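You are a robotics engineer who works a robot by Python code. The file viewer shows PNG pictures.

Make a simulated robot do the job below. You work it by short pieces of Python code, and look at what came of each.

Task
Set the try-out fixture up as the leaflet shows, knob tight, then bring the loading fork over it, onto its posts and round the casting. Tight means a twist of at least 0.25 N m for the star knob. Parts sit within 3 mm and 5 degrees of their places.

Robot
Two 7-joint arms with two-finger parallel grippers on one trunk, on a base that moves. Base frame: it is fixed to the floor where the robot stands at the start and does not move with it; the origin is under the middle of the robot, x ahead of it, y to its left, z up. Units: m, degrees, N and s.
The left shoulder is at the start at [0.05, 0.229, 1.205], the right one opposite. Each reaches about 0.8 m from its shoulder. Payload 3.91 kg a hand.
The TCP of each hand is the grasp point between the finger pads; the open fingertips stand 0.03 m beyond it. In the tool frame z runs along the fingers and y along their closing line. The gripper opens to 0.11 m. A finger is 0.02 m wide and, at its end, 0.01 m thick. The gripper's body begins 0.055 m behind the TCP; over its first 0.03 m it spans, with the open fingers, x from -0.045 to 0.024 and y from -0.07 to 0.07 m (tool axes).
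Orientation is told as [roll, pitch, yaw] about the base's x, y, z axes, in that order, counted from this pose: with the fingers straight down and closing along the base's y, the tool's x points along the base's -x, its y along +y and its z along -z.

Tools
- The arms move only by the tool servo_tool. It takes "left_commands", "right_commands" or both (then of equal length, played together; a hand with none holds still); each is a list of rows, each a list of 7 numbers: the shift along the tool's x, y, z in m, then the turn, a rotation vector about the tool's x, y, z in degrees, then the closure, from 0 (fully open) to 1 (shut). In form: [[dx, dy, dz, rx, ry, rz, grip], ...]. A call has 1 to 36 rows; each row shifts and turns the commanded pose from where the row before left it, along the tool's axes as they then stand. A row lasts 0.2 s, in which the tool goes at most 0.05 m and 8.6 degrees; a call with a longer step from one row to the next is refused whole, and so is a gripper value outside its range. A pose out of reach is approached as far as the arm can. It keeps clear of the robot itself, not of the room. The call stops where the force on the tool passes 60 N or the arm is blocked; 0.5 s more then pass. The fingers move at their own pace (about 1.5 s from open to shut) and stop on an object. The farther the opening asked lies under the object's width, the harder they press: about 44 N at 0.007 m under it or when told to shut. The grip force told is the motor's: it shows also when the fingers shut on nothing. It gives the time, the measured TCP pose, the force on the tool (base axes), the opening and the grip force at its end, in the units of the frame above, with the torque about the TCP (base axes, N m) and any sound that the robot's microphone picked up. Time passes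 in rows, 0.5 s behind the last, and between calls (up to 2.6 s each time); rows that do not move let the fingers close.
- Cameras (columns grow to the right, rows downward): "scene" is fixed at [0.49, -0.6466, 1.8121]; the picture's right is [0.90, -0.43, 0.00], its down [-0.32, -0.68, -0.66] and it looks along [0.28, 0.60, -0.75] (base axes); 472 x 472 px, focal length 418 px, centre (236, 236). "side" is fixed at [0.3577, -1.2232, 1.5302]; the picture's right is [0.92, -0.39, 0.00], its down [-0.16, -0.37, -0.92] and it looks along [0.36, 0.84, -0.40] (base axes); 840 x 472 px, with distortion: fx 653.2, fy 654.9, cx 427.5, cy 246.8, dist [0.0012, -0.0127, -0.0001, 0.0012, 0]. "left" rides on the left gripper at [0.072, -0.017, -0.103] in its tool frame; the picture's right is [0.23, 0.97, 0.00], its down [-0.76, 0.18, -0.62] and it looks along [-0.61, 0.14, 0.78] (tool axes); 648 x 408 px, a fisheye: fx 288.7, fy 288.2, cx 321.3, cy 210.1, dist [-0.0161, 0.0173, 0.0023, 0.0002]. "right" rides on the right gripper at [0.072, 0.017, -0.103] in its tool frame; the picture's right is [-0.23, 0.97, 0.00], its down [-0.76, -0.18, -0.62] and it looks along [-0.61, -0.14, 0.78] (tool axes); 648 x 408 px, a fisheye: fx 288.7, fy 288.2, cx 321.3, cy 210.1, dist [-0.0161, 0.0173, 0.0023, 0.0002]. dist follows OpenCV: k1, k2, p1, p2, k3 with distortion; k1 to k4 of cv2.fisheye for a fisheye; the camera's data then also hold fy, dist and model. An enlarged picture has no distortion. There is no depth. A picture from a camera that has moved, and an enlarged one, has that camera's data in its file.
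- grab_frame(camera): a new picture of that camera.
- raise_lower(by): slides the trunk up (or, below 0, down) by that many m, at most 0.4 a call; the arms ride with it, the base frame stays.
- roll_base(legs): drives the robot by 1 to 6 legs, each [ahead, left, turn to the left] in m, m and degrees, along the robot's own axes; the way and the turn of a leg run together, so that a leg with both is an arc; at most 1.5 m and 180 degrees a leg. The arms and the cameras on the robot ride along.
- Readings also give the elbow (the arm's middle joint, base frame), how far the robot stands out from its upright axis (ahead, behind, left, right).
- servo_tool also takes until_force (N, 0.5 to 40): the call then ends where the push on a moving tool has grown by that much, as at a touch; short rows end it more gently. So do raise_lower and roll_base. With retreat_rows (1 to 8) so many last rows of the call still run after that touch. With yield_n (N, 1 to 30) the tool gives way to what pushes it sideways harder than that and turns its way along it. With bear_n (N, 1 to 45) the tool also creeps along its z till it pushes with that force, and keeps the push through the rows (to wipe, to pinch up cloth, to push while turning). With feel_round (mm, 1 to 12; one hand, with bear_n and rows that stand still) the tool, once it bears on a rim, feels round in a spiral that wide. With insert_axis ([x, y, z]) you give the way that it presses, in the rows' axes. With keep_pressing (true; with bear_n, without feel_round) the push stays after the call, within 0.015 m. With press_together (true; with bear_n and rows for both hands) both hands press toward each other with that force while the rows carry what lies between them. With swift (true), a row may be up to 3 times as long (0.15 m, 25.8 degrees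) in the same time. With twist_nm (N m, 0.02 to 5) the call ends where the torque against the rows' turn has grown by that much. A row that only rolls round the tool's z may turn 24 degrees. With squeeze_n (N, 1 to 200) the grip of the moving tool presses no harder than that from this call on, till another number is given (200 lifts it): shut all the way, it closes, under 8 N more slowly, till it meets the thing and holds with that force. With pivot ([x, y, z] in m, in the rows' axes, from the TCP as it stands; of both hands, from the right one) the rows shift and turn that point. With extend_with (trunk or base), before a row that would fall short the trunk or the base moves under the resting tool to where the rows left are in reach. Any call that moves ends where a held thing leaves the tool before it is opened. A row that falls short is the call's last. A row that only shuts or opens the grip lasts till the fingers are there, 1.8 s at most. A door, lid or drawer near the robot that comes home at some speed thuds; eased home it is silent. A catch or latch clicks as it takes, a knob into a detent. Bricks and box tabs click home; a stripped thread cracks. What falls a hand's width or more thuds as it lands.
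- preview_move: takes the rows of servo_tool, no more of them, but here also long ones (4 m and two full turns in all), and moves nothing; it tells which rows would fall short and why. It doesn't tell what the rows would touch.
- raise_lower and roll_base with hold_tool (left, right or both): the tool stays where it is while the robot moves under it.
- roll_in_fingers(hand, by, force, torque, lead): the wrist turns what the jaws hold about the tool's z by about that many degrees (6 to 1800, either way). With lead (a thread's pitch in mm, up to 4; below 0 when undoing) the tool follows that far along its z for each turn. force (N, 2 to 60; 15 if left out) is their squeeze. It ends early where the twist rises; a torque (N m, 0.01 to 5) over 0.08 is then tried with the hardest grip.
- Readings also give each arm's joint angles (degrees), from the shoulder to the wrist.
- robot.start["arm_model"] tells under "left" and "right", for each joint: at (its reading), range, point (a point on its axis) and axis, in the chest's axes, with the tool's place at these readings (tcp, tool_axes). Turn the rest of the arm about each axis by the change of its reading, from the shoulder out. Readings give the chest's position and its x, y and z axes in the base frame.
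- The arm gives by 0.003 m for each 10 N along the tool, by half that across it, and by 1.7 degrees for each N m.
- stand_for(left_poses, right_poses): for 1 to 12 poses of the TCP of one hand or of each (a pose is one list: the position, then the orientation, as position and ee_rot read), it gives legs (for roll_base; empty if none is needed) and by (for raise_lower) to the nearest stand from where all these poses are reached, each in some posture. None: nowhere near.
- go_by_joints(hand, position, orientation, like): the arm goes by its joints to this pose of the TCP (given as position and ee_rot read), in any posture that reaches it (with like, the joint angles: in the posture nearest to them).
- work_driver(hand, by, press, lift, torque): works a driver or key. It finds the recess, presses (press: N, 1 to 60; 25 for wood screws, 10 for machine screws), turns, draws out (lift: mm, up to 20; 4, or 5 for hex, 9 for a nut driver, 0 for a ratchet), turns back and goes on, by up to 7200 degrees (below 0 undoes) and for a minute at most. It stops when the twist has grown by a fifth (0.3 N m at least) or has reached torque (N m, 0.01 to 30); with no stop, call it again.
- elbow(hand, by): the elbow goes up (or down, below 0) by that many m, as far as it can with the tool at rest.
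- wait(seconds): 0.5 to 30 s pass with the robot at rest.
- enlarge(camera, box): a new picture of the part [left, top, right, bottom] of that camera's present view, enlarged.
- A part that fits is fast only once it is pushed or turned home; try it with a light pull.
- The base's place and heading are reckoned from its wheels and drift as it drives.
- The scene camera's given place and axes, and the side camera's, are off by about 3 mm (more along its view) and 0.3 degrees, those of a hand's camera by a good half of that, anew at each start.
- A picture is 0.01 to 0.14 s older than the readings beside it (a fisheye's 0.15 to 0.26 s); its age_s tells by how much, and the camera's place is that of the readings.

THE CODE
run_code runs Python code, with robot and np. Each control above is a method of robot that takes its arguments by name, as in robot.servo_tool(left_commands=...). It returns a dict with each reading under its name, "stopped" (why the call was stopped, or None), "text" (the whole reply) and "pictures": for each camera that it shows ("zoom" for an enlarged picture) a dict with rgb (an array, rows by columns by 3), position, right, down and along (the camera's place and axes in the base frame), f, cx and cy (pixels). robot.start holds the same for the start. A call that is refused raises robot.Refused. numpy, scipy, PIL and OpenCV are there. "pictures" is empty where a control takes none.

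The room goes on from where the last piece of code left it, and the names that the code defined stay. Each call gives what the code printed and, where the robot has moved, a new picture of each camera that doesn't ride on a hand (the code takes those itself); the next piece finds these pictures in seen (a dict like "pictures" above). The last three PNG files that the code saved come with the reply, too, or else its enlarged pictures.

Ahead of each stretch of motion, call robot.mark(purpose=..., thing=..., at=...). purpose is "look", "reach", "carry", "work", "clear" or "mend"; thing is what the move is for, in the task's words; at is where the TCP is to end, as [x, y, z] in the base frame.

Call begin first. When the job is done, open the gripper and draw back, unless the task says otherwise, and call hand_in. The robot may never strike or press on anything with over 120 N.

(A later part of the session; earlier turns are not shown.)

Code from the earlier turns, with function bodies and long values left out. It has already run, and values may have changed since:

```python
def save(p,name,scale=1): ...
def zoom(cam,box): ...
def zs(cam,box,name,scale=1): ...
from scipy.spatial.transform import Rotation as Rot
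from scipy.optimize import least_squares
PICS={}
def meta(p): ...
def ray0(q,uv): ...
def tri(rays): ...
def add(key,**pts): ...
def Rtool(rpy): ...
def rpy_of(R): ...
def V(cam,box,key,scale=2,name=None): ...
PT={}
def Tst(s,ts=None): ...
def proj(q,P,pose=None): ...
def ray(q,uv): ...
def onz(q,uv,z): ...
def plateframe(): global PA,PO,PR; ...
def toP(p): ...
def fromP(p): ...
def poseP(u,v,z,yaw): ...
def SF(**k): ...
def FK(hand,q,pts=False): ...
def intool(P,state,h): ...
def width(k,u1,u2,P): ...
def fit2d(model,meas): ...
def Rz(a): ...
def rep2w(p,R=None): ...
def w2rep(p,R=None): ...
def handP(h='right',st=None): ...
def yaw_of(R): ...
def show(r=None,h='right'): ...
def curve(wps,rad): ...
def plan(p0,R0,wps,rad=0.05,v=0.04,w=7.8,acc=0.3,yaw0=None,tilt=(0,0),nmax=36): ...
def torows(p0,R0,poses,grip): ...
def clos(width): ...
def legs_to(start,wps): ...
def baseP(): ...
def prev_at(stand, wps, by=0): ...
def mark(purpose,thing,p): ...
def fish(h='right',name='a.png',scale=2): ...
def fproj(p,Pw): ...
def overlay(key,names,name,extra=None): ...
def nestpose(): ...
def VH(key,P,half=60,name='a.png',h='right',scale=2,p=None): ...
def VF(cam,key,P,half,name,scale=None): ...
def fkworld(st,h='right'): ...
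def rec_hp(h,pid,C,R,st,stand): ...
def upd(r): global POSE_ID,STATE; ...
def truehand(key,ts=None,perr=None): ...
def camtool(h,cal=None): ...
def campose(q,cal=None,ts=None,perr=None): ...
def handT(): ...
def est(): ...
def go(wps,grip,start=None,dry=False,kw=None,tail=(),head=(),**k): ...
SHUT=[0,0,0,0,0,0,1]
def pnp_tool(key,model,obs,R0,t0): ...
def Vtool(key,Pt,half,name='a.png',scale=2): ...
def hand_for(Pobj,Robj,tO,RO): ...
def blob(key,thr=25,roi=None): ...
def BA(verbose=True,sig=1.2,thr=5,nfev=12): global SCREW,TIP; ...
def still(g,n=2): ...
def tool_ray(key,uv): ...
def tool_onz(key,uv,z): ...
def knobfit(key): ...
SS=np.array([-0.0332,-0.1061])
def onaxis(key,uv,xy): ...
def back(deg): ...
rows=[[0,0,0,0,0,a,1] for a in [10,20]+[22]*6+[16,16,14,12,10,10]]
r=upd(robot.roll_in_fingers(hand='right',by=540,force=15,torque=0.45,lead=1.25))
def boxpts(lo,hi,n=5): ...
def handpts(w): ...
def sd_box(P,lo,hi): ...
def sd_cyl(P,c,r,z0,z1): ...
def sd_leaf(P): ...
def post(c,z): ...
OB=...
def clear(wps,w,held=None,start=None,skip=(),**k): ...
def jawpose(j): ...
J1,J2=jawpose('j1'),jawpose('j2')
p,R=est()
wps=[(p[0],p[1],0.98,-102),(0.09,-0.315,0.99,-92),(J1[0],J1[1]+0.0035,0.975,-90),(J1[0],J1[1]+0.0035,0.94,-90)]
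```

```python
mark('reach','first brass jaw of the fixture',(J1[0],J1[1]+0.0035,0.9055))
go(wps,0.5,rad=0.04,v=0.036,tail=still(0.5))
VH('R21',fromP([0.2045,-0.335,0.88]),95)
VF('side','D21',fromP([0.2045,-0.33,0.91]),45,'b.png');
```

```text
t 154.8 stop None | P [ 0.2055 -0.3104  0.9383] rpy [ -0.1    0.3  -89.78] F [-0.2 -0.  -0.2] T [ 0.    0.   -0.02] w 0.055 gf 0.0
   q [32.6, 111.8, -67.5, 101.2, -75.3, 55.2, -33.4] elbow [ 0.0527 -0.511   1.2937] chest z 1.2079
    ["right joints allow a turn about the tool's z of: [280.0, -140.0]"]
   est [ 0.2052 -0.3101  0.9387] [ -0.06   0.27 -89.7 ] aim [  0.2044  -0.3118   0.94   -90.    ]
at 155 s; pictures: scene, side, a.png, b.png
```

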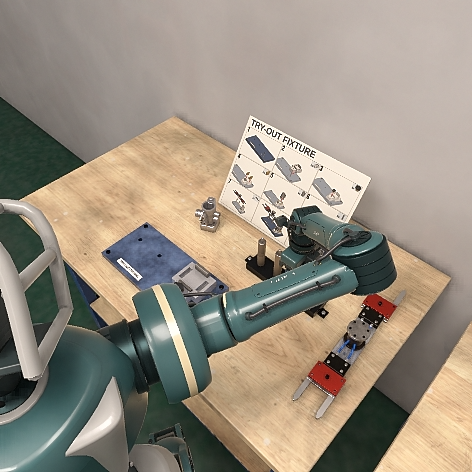

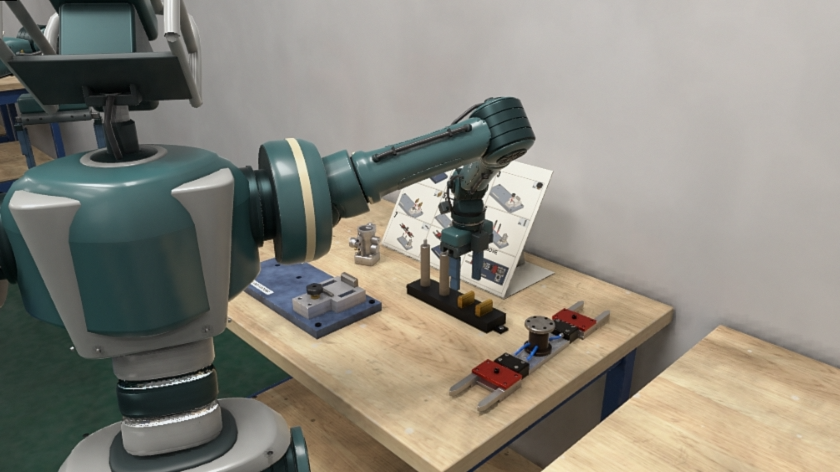

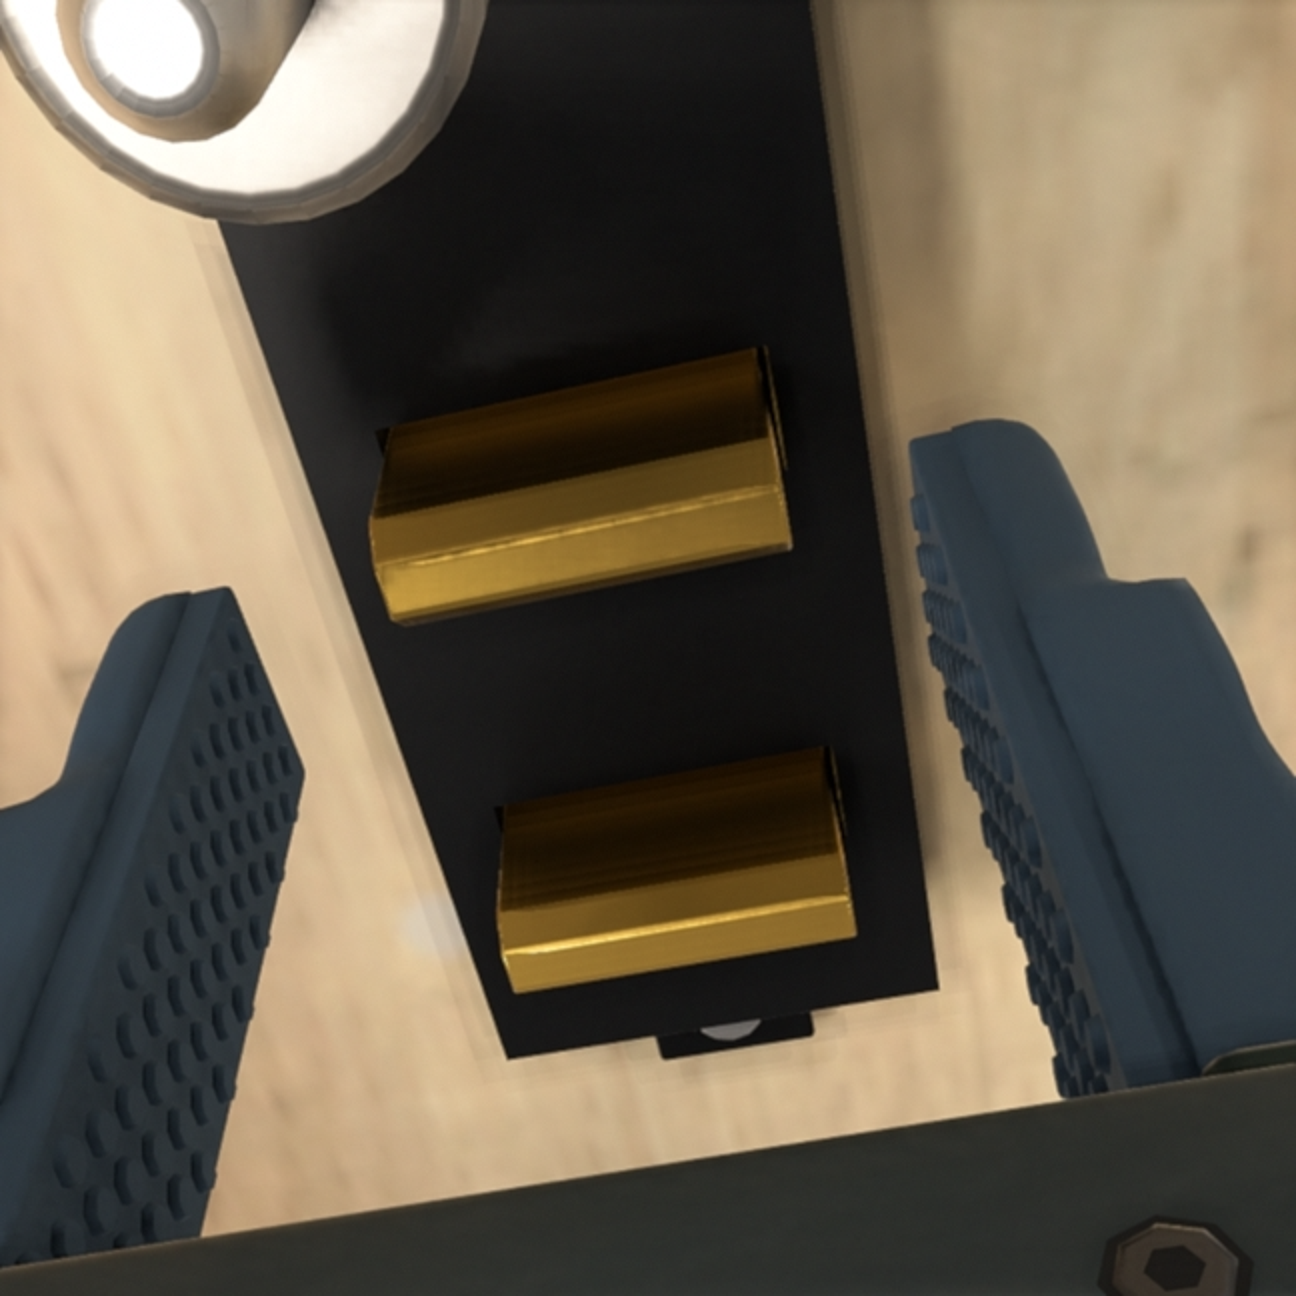

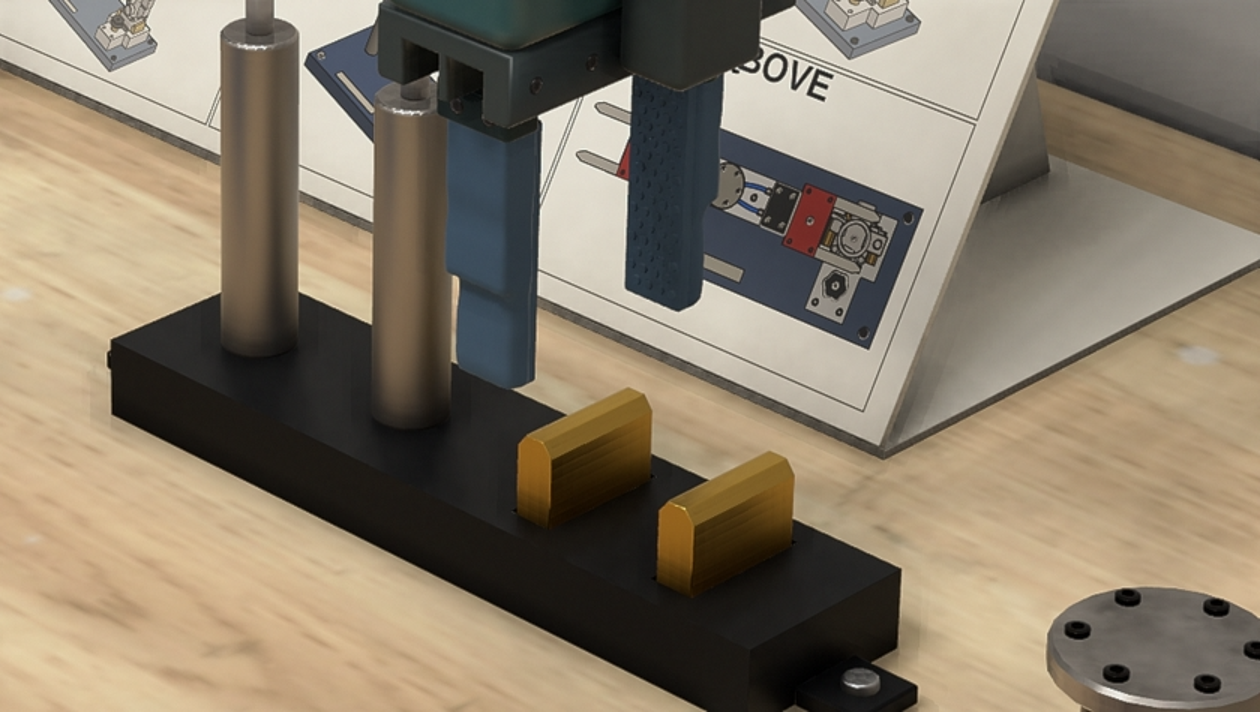

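```python
add('R21',j1e=(370,517),j1a=(377,565),j1b=(391,616),j1c=(782,485),j1d=(791,545),j2e=(498,911),j2a=(504,955),j2b=(514,992),j2c=(851,897),j2d=(857,935),rFR=(507,1059),rBR=(938,989)); PICS['R21']['sig']=2
BA()
for n in sorted(PT):
    if n[0]=='j': print(n,toP(PT[n]))
def jawpose(j): return np.mean([toP(PT[j+c]) for c in 'abcd'],0)
J1,J2=jawpose('j1'),jawpose('j2'); p,R=est(); print(J1,J2,p,rpy_of(R), 'post2 by hand cam',toP(onz('R21',(146,42),PT['po2'][2])),toP(PT['po2']))
```

```text
cost 139.1 rms 0.86 tip [0.0095 0.0009 0.0306] TS [ 0.0026 -0.0166 -0.0007] right [ 0.  -0.8  2.8] [-0.03 -0.08  0.18]
('right', 13) true-cam [ 0.93  1.08 -0.18] [-0.104 -0.079  0.098] true-tcp [ 0.17 -0.77 -0.06]
('right', 17) true-cam [-0.32  0.25 -0.84] [ 0.029  0.044 -0.054] true-tcp [-0.99  0.06  0.52]
('right', 21) true-cam [ 1.12 -0.53  0.01] [-0.012  0.021 -0.018] true-tcp [ 0.43 -0.2   0.9 ]
[]
j1a [ 0.1847 -0.3123  0.8868]
j1b [ 0.1846 -0.3184  0.8867]
j1c [ 0.224  -0.3124  0.8871]
j1d [ 0.2239 -0.3187  0.8872]
j1e [ 0.1846 -0.3092  0.8829]
j1f [ 0.1844 -0.3213  0.8831]
j1g [ 0.2241 -0.3212  0.8829]
j2a [ 0.1845 -0.3624  0.8869]
j2b [ 0.1844 -0.3686  0.8869]
j2c [ 0.224  -0.3624  0.8871]
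j2d [ 0.2241 -0.3684  0.8869]
j2e [ 0.1845 -0.3592  0.8829]
j2f [ 0.1841 -0.3714  0.8835]
j2g [ 0.2241 -0.3712  0.8828]
[ 0.2043 -0.3154  0.887 ] [ 0.2043 -0.3654  0.887 ] [ 0.206  -0.3108  0.9392] [ -0.0605   0.2478 -89.6686] post2 by hand cam [ 0.2038 -0.2506  0.9729] [ 0.2049 -0.2496  0.9729]
at 155 s; pictures: none, as the robot has not moved
```

```python
go([(J1[0],J1[1]+0.0035,0.922,-90.1),(J1[0],J1[1]+0.0035,0.9056,-90.1)],lambda n:[0.5]*(n-1)+[clos(0.047)],v=0.012,rad=0.008,tail=[SHUT,SHUT])
Vtool('R22',[-0.003,0,0.03],65);
```

```text
t 156.9 stop None | P [ 0.2038 -0.3125  0.9051] rpy [  0.1    0.1  -90.27] F [-0.3 -0.5 -0.3] T [-0.01 -0.04  0.  ] w 0.0392 gf 44.3
   q [30.6, 108.5, -69.9, 99.9, -77.7, 51.0, -31.4] elbow [ 0.0645 -0.5     1.2794] chest z 1.2079
    ["right joints allow a turn about the tool's z of: [290.0, -140.0]"]
   est [ 0.2034 -0.3123  0.9053] [  0.12   0.   -90.19] aim [  0.2043  -0.3119   0.9056 -90.1   ]
at 157 s; pictures: scene, side, a.png
```

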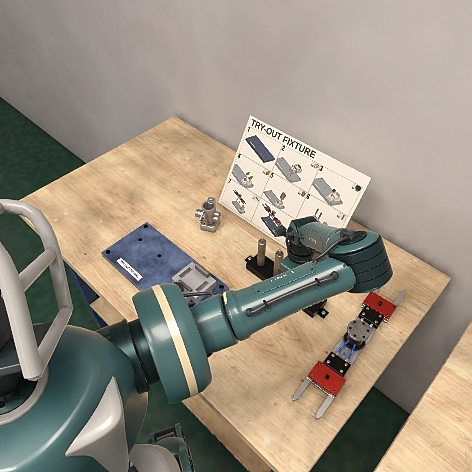

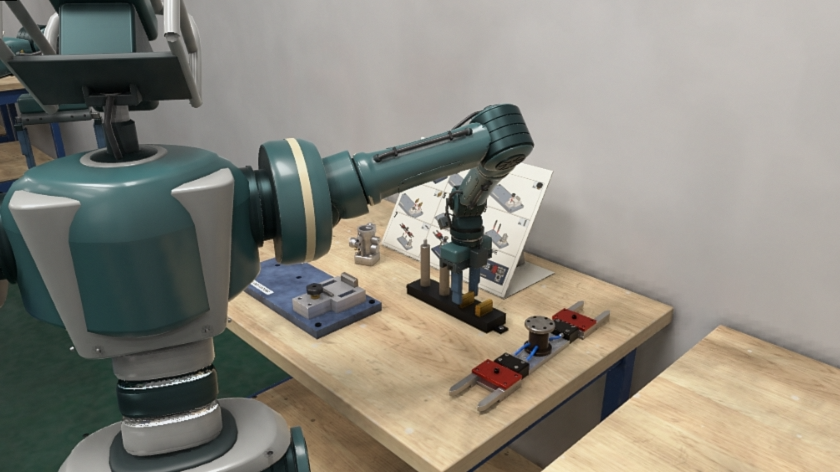

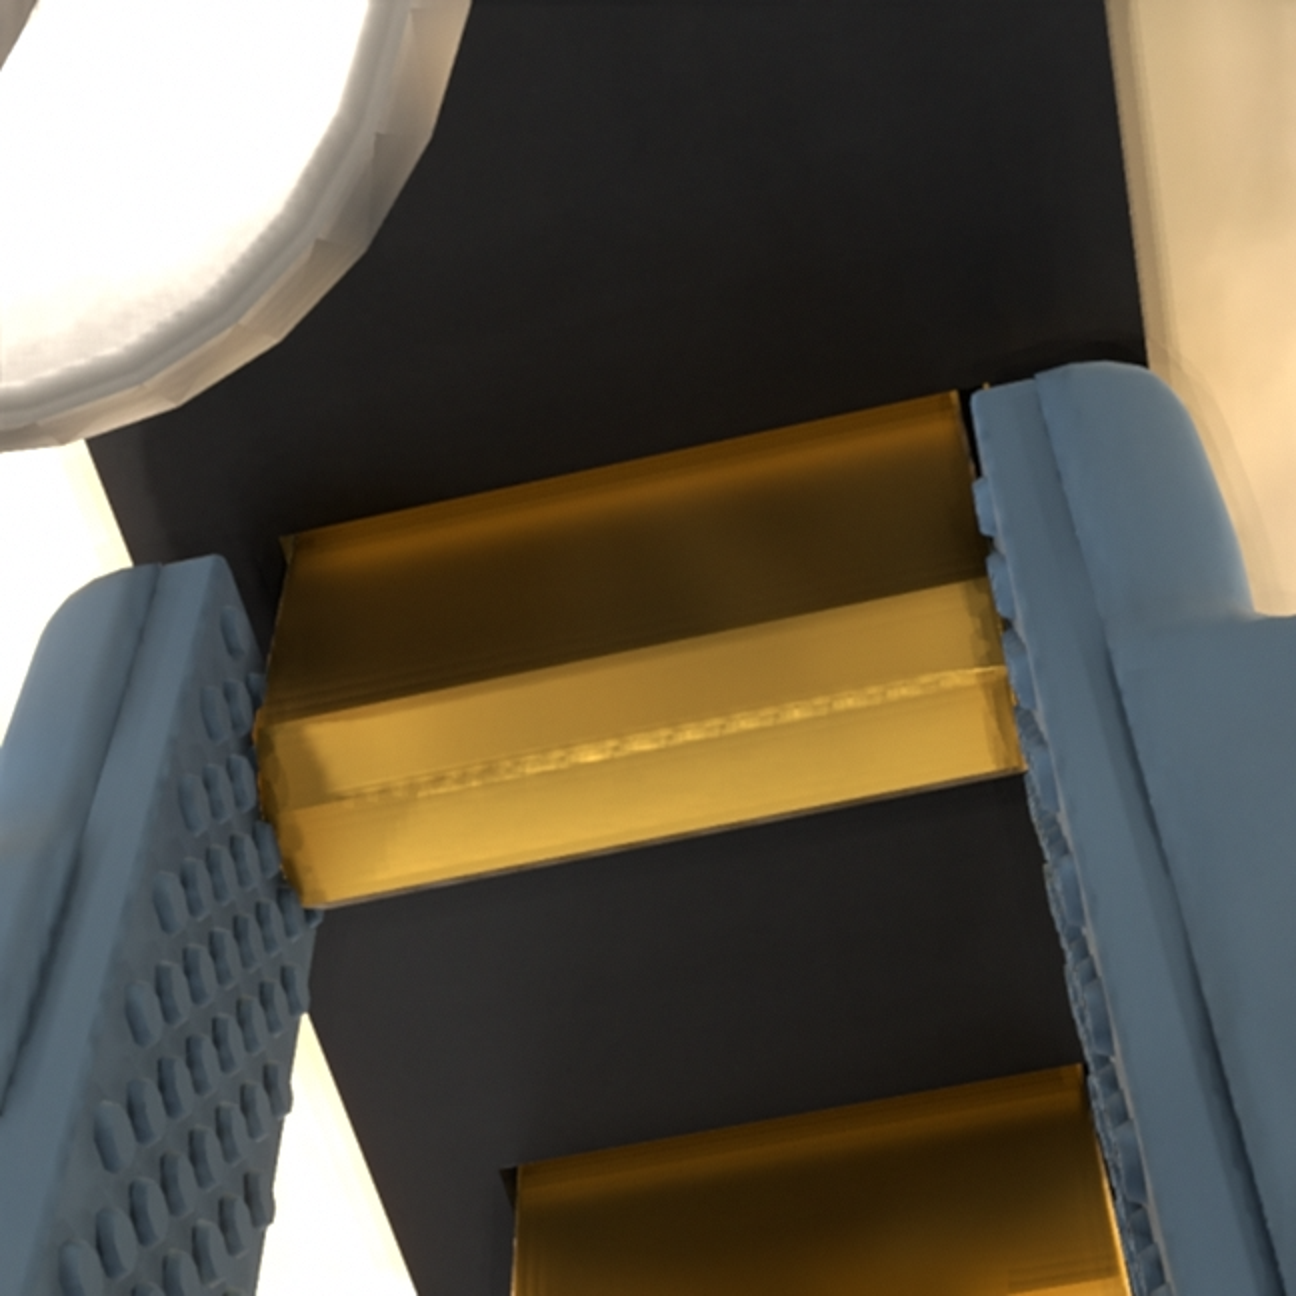

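```python
def slot(k): return np.mean([toP(PT[k+c]) for c in 'abcd'],0)
SL1,SL2=slot('S1'),slot('S2'); print(SL1,SL2)
p,R=est(); held=boxpts([-.0095,-.02,.018],[.003,.02,.058])
wps=[(p[0],p[1],0.985,-90.1),(0.085,-0.305,0.995,-90),(SL1[0],SL1[1]+0.0032,0.995,-90),(SL1[0],SL1[1]+0.0032,0.952,-90)]
OB.pop('jaw1'); clear(wps,0.04,held,rad=[0.04,0.05,0.03],skip=('rack','table'))
mark('carry','first brass jaw of the fixture',(SL1[0],SL1[1]+0.0032,0.923))
go(wps,1,rad=[0.04,0.05,0.03],v=0.034,acc=0.2,tail=still(1))
Vtool('R23',[-0.003,0,0.04],65,'a.png'); Vtool('R23w',[0.0,0,0.055],150,'b.png')
VF('side','D23',fromP([0.015,-0.085,0.905]),28,'c.png');
```

```text
[ 0.0245 -0.0733  0.8867] [ 0.0247 -0.1389  0.8866]
{'hand:post1': (30.2, 0.0), 'hand:post2': (26.9, 0.0), 'hand:nest': (34.3, 0.98), 'hand:tall': (16.7, 0.98), 'hand:low': (28.6, 0.98), 'hand:knob': (20.5, 0.98), 'held:nest': (7.3, 0.98), 'held:tall': (8.0, 0.95), 'held:low': (7.3, 0.98), 'held:knob': (26.6, 0.92)}
t 161.0 stop None | P [ 0.0248 -0.0695  0.9511] rpy [ -0.1   -0.3  -90.07] F [-0.3 -0.5 -1.5] T [-0.01  0.01 -0.04] w 0.0392 gf 44.1
   q [37.0, 62.2, -37.7, 112.2, -109.3, 100.8, 15.8] elbow [ 0.084  -0.3595  1.094 ] chest z 1.2077
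    ["right joints allow a turn about the tool's z of: [160.0, -190.0]"]
   est [ 0.0252 -0.0699  0.9515] [ -0.11  -0.29 -90.13] aim [  0.0245  -0.0701   0.952  -90.    ]
at 161 s; pictures: scene, side, a.png, b.png, c.png
```

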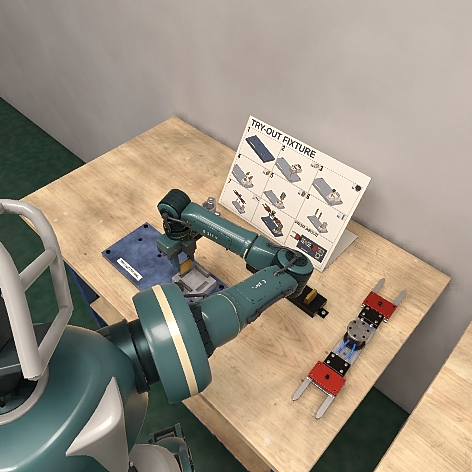

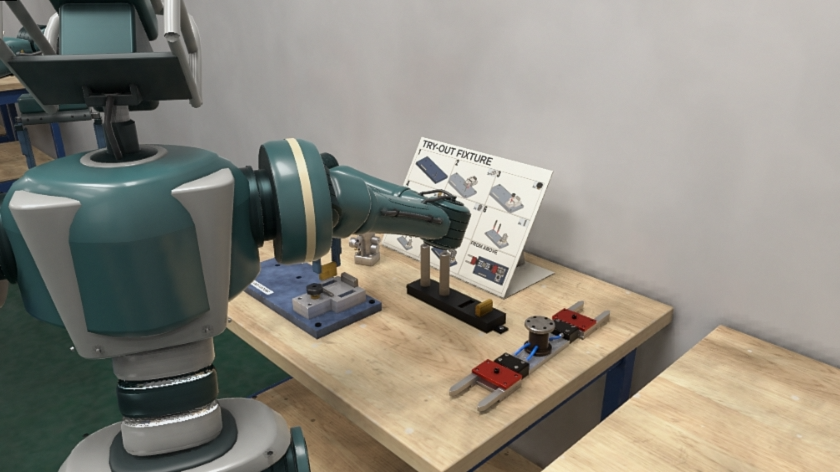

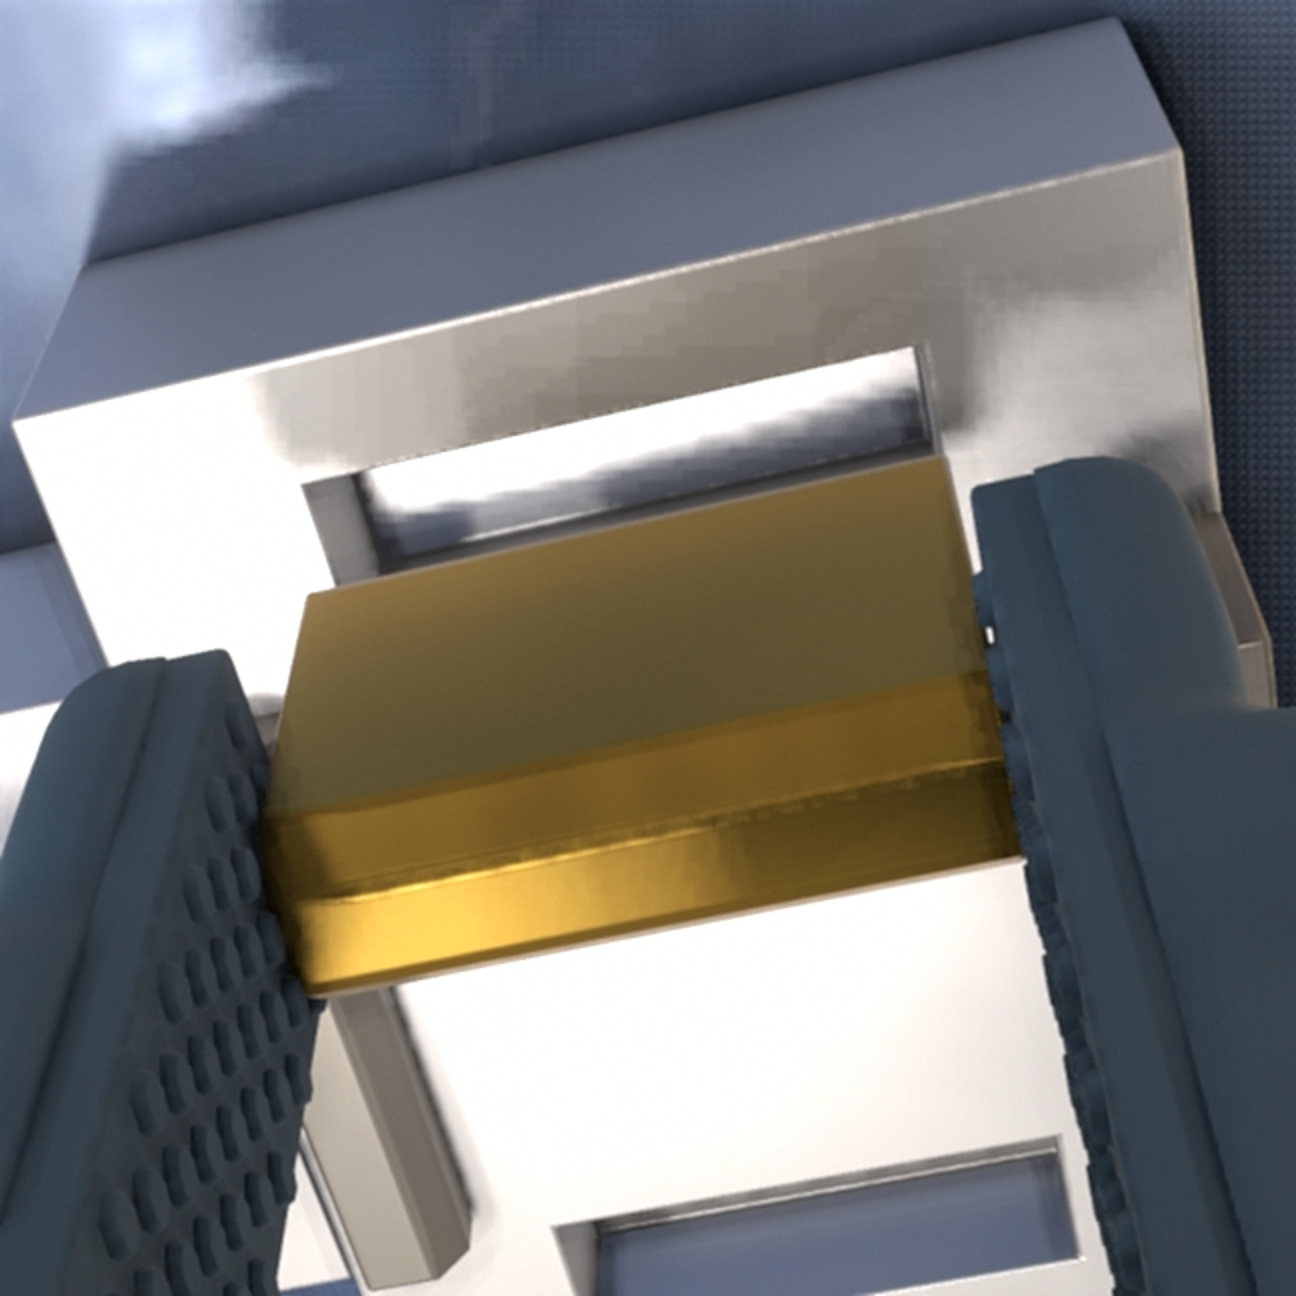

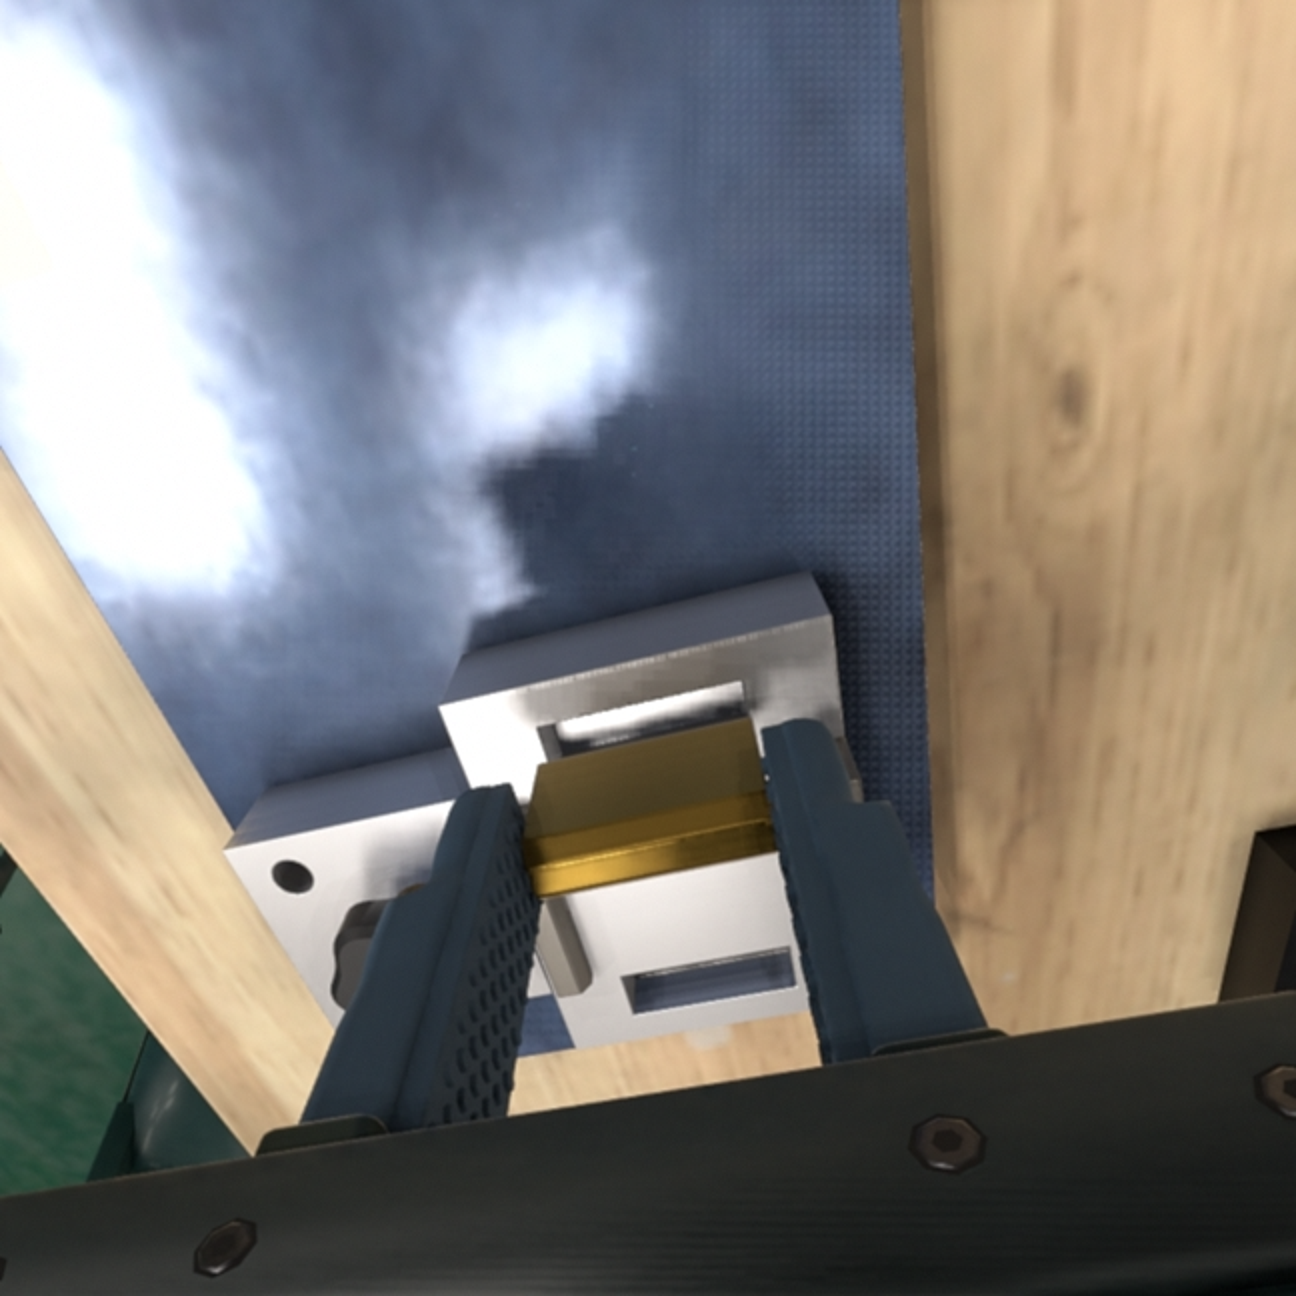

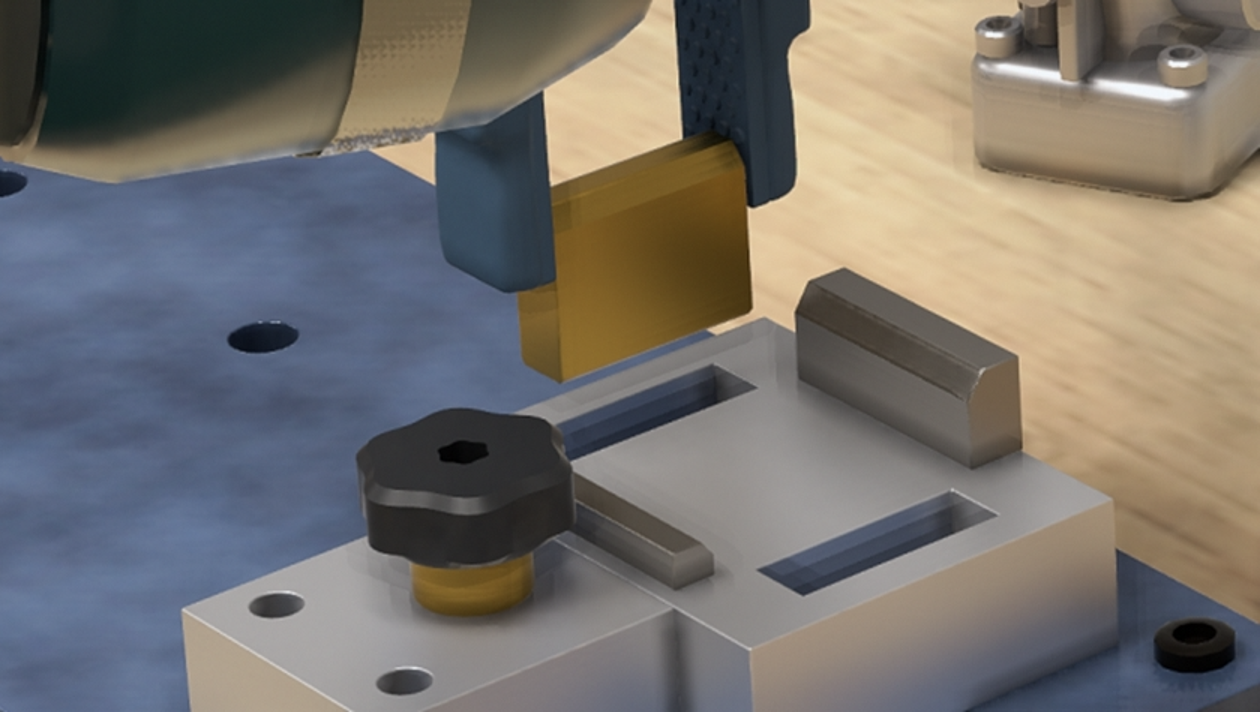

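```python
add('R23',NC=(12,421),NA=(1183,150),S1d=(302,484),S1a=(929,342),S2d=(552,1227),S2a=(1061,1135),S2b=(1085,1259)); PICS['R23']['sig']=2
add('R23w',NE=(224,851),Nh1=(293,876),ND=(576,1048),S2c=(634,1014))
add('D23',S1a=(715,364),S1b=(757,386),S2a=(953,490),S2b=(999,515),S2c=(803,595),S2d=(756,570),NA=(766,318),NB=(1113,499),NE=(183,610),ND=(751,650)); PICS['D23']['sig']=1.5
BA()
def fitjaw(obs,c0,H=None):
    # obs: (key,(sx,sy,level),uv); level t(op), s(houlder), b(ottom)
    def pts(x):
        R=Rot.from_rotvec(x[3:6]).as_matrix(); out=[]
        for k,(sx,sy,lv),uv in obs:
            m={'t':(sx*.0198,sy*.0031,0),'s':(sx*.0199,sy*.00605,-.004),'b':(sx*.0199,sy*.006,-(H or x[6]))}[lv]
            out.append((proj(k,fromP(x[:3]+R@np.array(m)))-uv)/PICS[k].get('sig',1))
        return np.r_[np.ravel(out),x[3:5]/np.radians(0.7),(x[6]-0.032)/0.01]
    s=least_squares(pts,np.r_[c0,0,0,0,0.032],x_scale=[.001]*3+[.01]*3+[.001],loss='soft_l1',f_scale=1.5); x=s.x
    R=Rot.from_rotvec(x[3:6]).as_matrix(); bot=x[:3]+R@[0,0,-(H or x[6])]
    print('top',x[:3],'rot',np.degrees(x[3:6]).round(2),'H',round(x[6]*1000,1),'bottom',bot,'res',s.fun.round(1)); return x,bot
o=[('R23',(-1,1,'b'),(307,596)),('R23',(1,1,'b'),(947,455)),('R23',(-1,1,'s'),(264,820)),('R23',(1,1,'s'),(990,670)),('R23',(-1,1,'t'),(281,906)),('R23',(1,1,'t'),(1005,757)),('R23',(-1,-1,'t'),(308,993)),('R23',(1,-1,'t'),(1021,855)),
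   ('D23',(-1,1,'b'),(523,361)),('D23',(-1,-1,'b'),(562,382)),('D23',(1,-1,'b'),(752,313)),('D23',(1,-1,'s'),(746,170))]
x,bot=fitjaw(o,[0.025,-0.073,0.933])
SL1,SL2=slot('S1'),slot('S2'); p,R=est(); print('slot',SL1,[toP(PT['S1'+c])[:2] for c in 'abcd'],'hand',p,rpy_of(R))
print('in tool',(x[:3]-p)@R,(bot-p)@R)
```

```text
cost 151.5 rms 0.89 tip [0.0095 0.0008 0.0306] TS [ 0.0026 -0.0167 -0.0006] right [ 0.  -0.8  2.9] [-0.02 -0.08  0.19]
('right', 17) true-cam [-0.35  0.31 -0.89] [ 0.028  0.045 -0.056] true-tcp [-1.02  0.13  0.47]
('right', 21) true-cam [ 1.1  -0.49  0.02] [-0.012  0.021 -0.018] true-tcp [ 0.42 -0.17  0.92]
('right', 23) true-cam [-0.47  0.07 -0.29] [-0.021  0.005  0.042] true-tcp [ 0.53 -0.34  0.5 ]
[]
top [ 0.025  -0.0739  0.9313] rot [0.49 0.07 0.22] H 30.1 bottom [ 0.0249 -0.0736  0.9012] res [ 0.  -0.4 -0.8  0.1 -1.3 -0.1  0.6 -0.8 -4.2 -0.6  0.4 -0.2 -0.   1.7  0.9  0.4 -0.1 -0.6  2.1  1.1  2.3 -1.3  1.6  2.2  0.7  0.1 -0.2]
slot [ 0.0245 -0.0732  0.8865] [array([ 0.0451, -0.0665]), array([ 0.045 , -0.0796]), array([ 0.0043, -0.08  ]), array([ 0.0035, -0.0668])] hand [ 0.0251 -0.0701  0.9516] [ -0.1205  -0.3032 -90.1126]
in tool [-0.0037 -0.0001  0.0203] [-0.0032 -0.0001  0.0504]
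at 161 s; pictures: none, as the robot has not moved
```

```python
d=SL1-bot; p,R=est()
go([(p[0]+d[0]*0.8,p[1]+d[1]*0.8,0.943,-90.1),(p[0]+d[0]*0.8,p[1]+d[1]*0.8,0.9195,-90.1)],1,v=0.0035,acc=0.5,rad=0.003,tilt=(-0.25,-0.15),kw=dict(until_force=6))
VF('side','D24',fromP([0.015,-0.085,0.905]),28,'a.png');
```

```text
t 163.9 stop stopped in row 11 (right hand): the force on the tool changed by as much as was asked; the commanded pose now lies on the row's line, as far along as the tool got | P [ 0.0244 -0.0691  0.924 ] rpy [  0.1    0.   -90.17] F [0.8 0.9 0. ] T [ 0.01  0.04 -0.04] w 0.0392 gf 44.1
   q [34.3, 61.7, -39.3, 111.1, -112.4, 96.8, 15.2] elbow [ 0.0841 -0.3628  1.0843] chest z 1.2077
    ["right joints allow a turn about the tool's z of: [160.0, -190.0]", "stopped in row 11 (right hand): the force on the tool changed by as much as was asked; the commanded pose now lies on the row's line, as far along as the tool got"]
   est [ 0.0239 -0.0697  0.9242] [  0.17  -0.02 -90.13] aim [  0.0248  -0.0698   0.9195 -90.1   ]
at 164 s; pictures: scene, side, a.png
```

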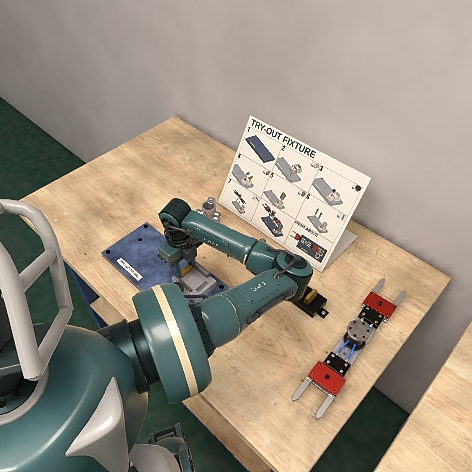

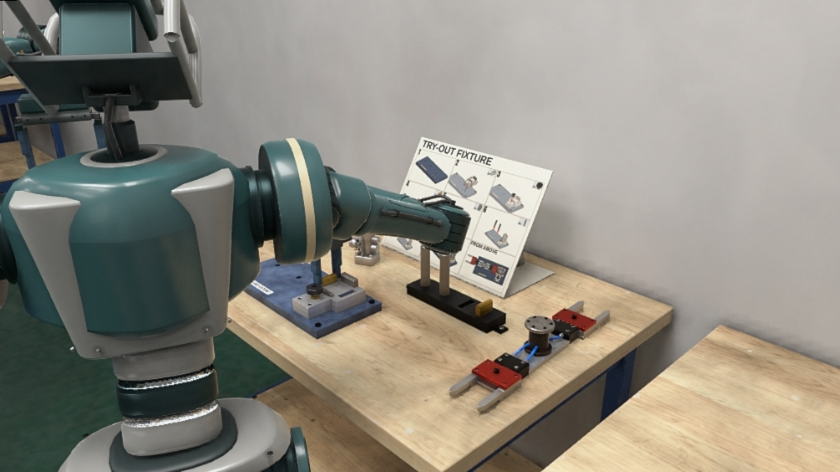

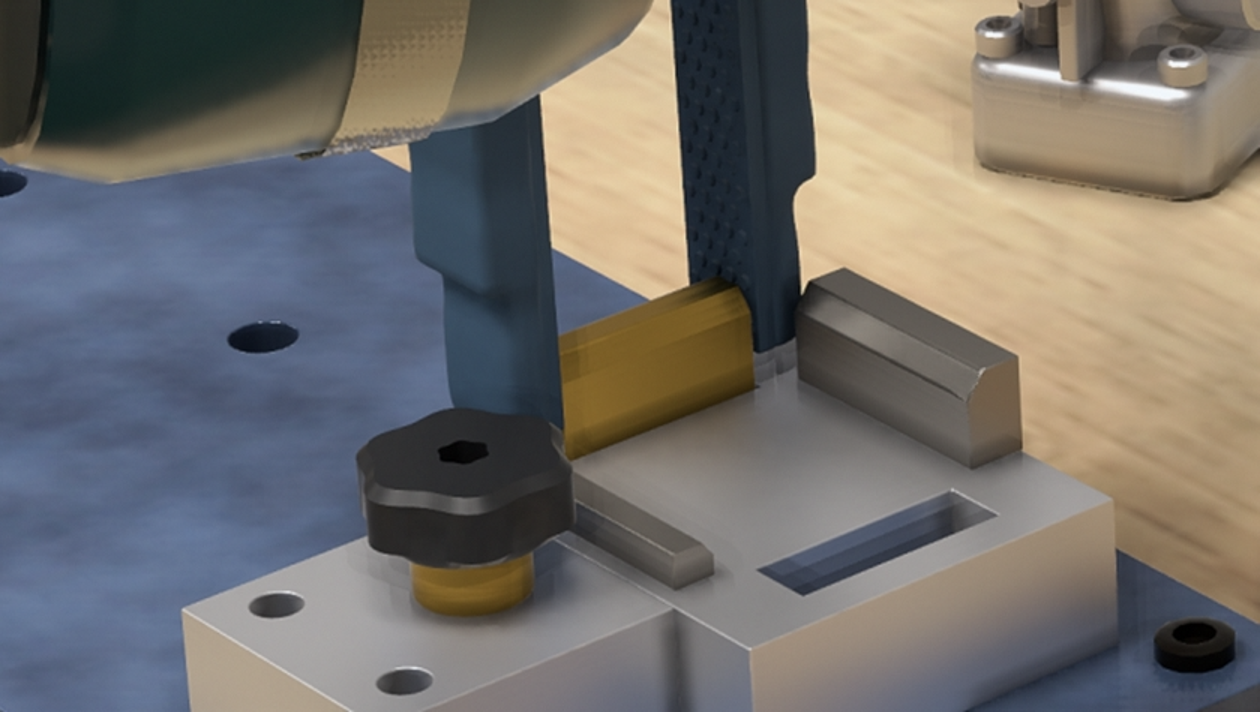

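```python
OB['jawA']=lambda P:sd_box(P,[.0045,-.0793,.88],[.0445,-.0672,.9045])
g=clos(0.052); p,R=est()
mark('clear','first brass jaw of the fixture',p)
r=upd(robot.servo_tool(right_commands=[[0,0,0,0,0,0,g]])); print(r['right_gripper_width'])
J2=jawpose('j2'); p,R=est()
wps=[(p[0],p[1],0.98,-90),(0.09,-0.33,0.985,-90),(J2[0],J2[1]-0.0035,0.975,-90),(J2[0],J2[1]-0.0035,0.935,-90)]
clear(wps,0.052,rad=[0.035,0.06,0.03])
mark('reach','second brass jaw of the fixture',(J2[0],J2[1]-0.0035,0.9056))
go(wps,g,rad=[0.035,0.06,0.03],v=0.036,acc=0.25,tail=still(g))
VH('R26',fromP([0.2045,-0.36,0.88]),95)
VF('side','D26',fromP([0.015,-0.085,0.905]),28,'b.png');
```

```text
0.0519
{'hand:jaw2': (17.8, 0.98), 'hand:nest': (8.0, 0.0), 'hand:tall': (2.5, 0.0), 'hand:low': (3.5, 0.0), 'hand:knob': (14.0, 0.02), 'hand:jawA': (5.5, 0.0)}
t 168.4 stop None | P [ 0.2065 -0.3678  0.9356] rpy [  0.1    0.   -90.17] F [0.4 0.  1.2] T [-0.03 -0.03  0.03] w 0.0519 gf 0.0
   q [32.6, 117.9, -76.2, 101.6, -69.4, 48.5, -42.5] elbow [ 0.0354 -0.5214  1.319 ] chest z 1.2077
    ["right joints allow a turn about the tool's z of: [300.0, -130.0]"]
   est [ 0.2062 -0.3678  0.9361] [  0.15  -0.01 -90.2 ] aim [  0.2043  -0.369    0.935  -90.    ]
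at 168 s; pictures: scene, side, a.png, b.png
```

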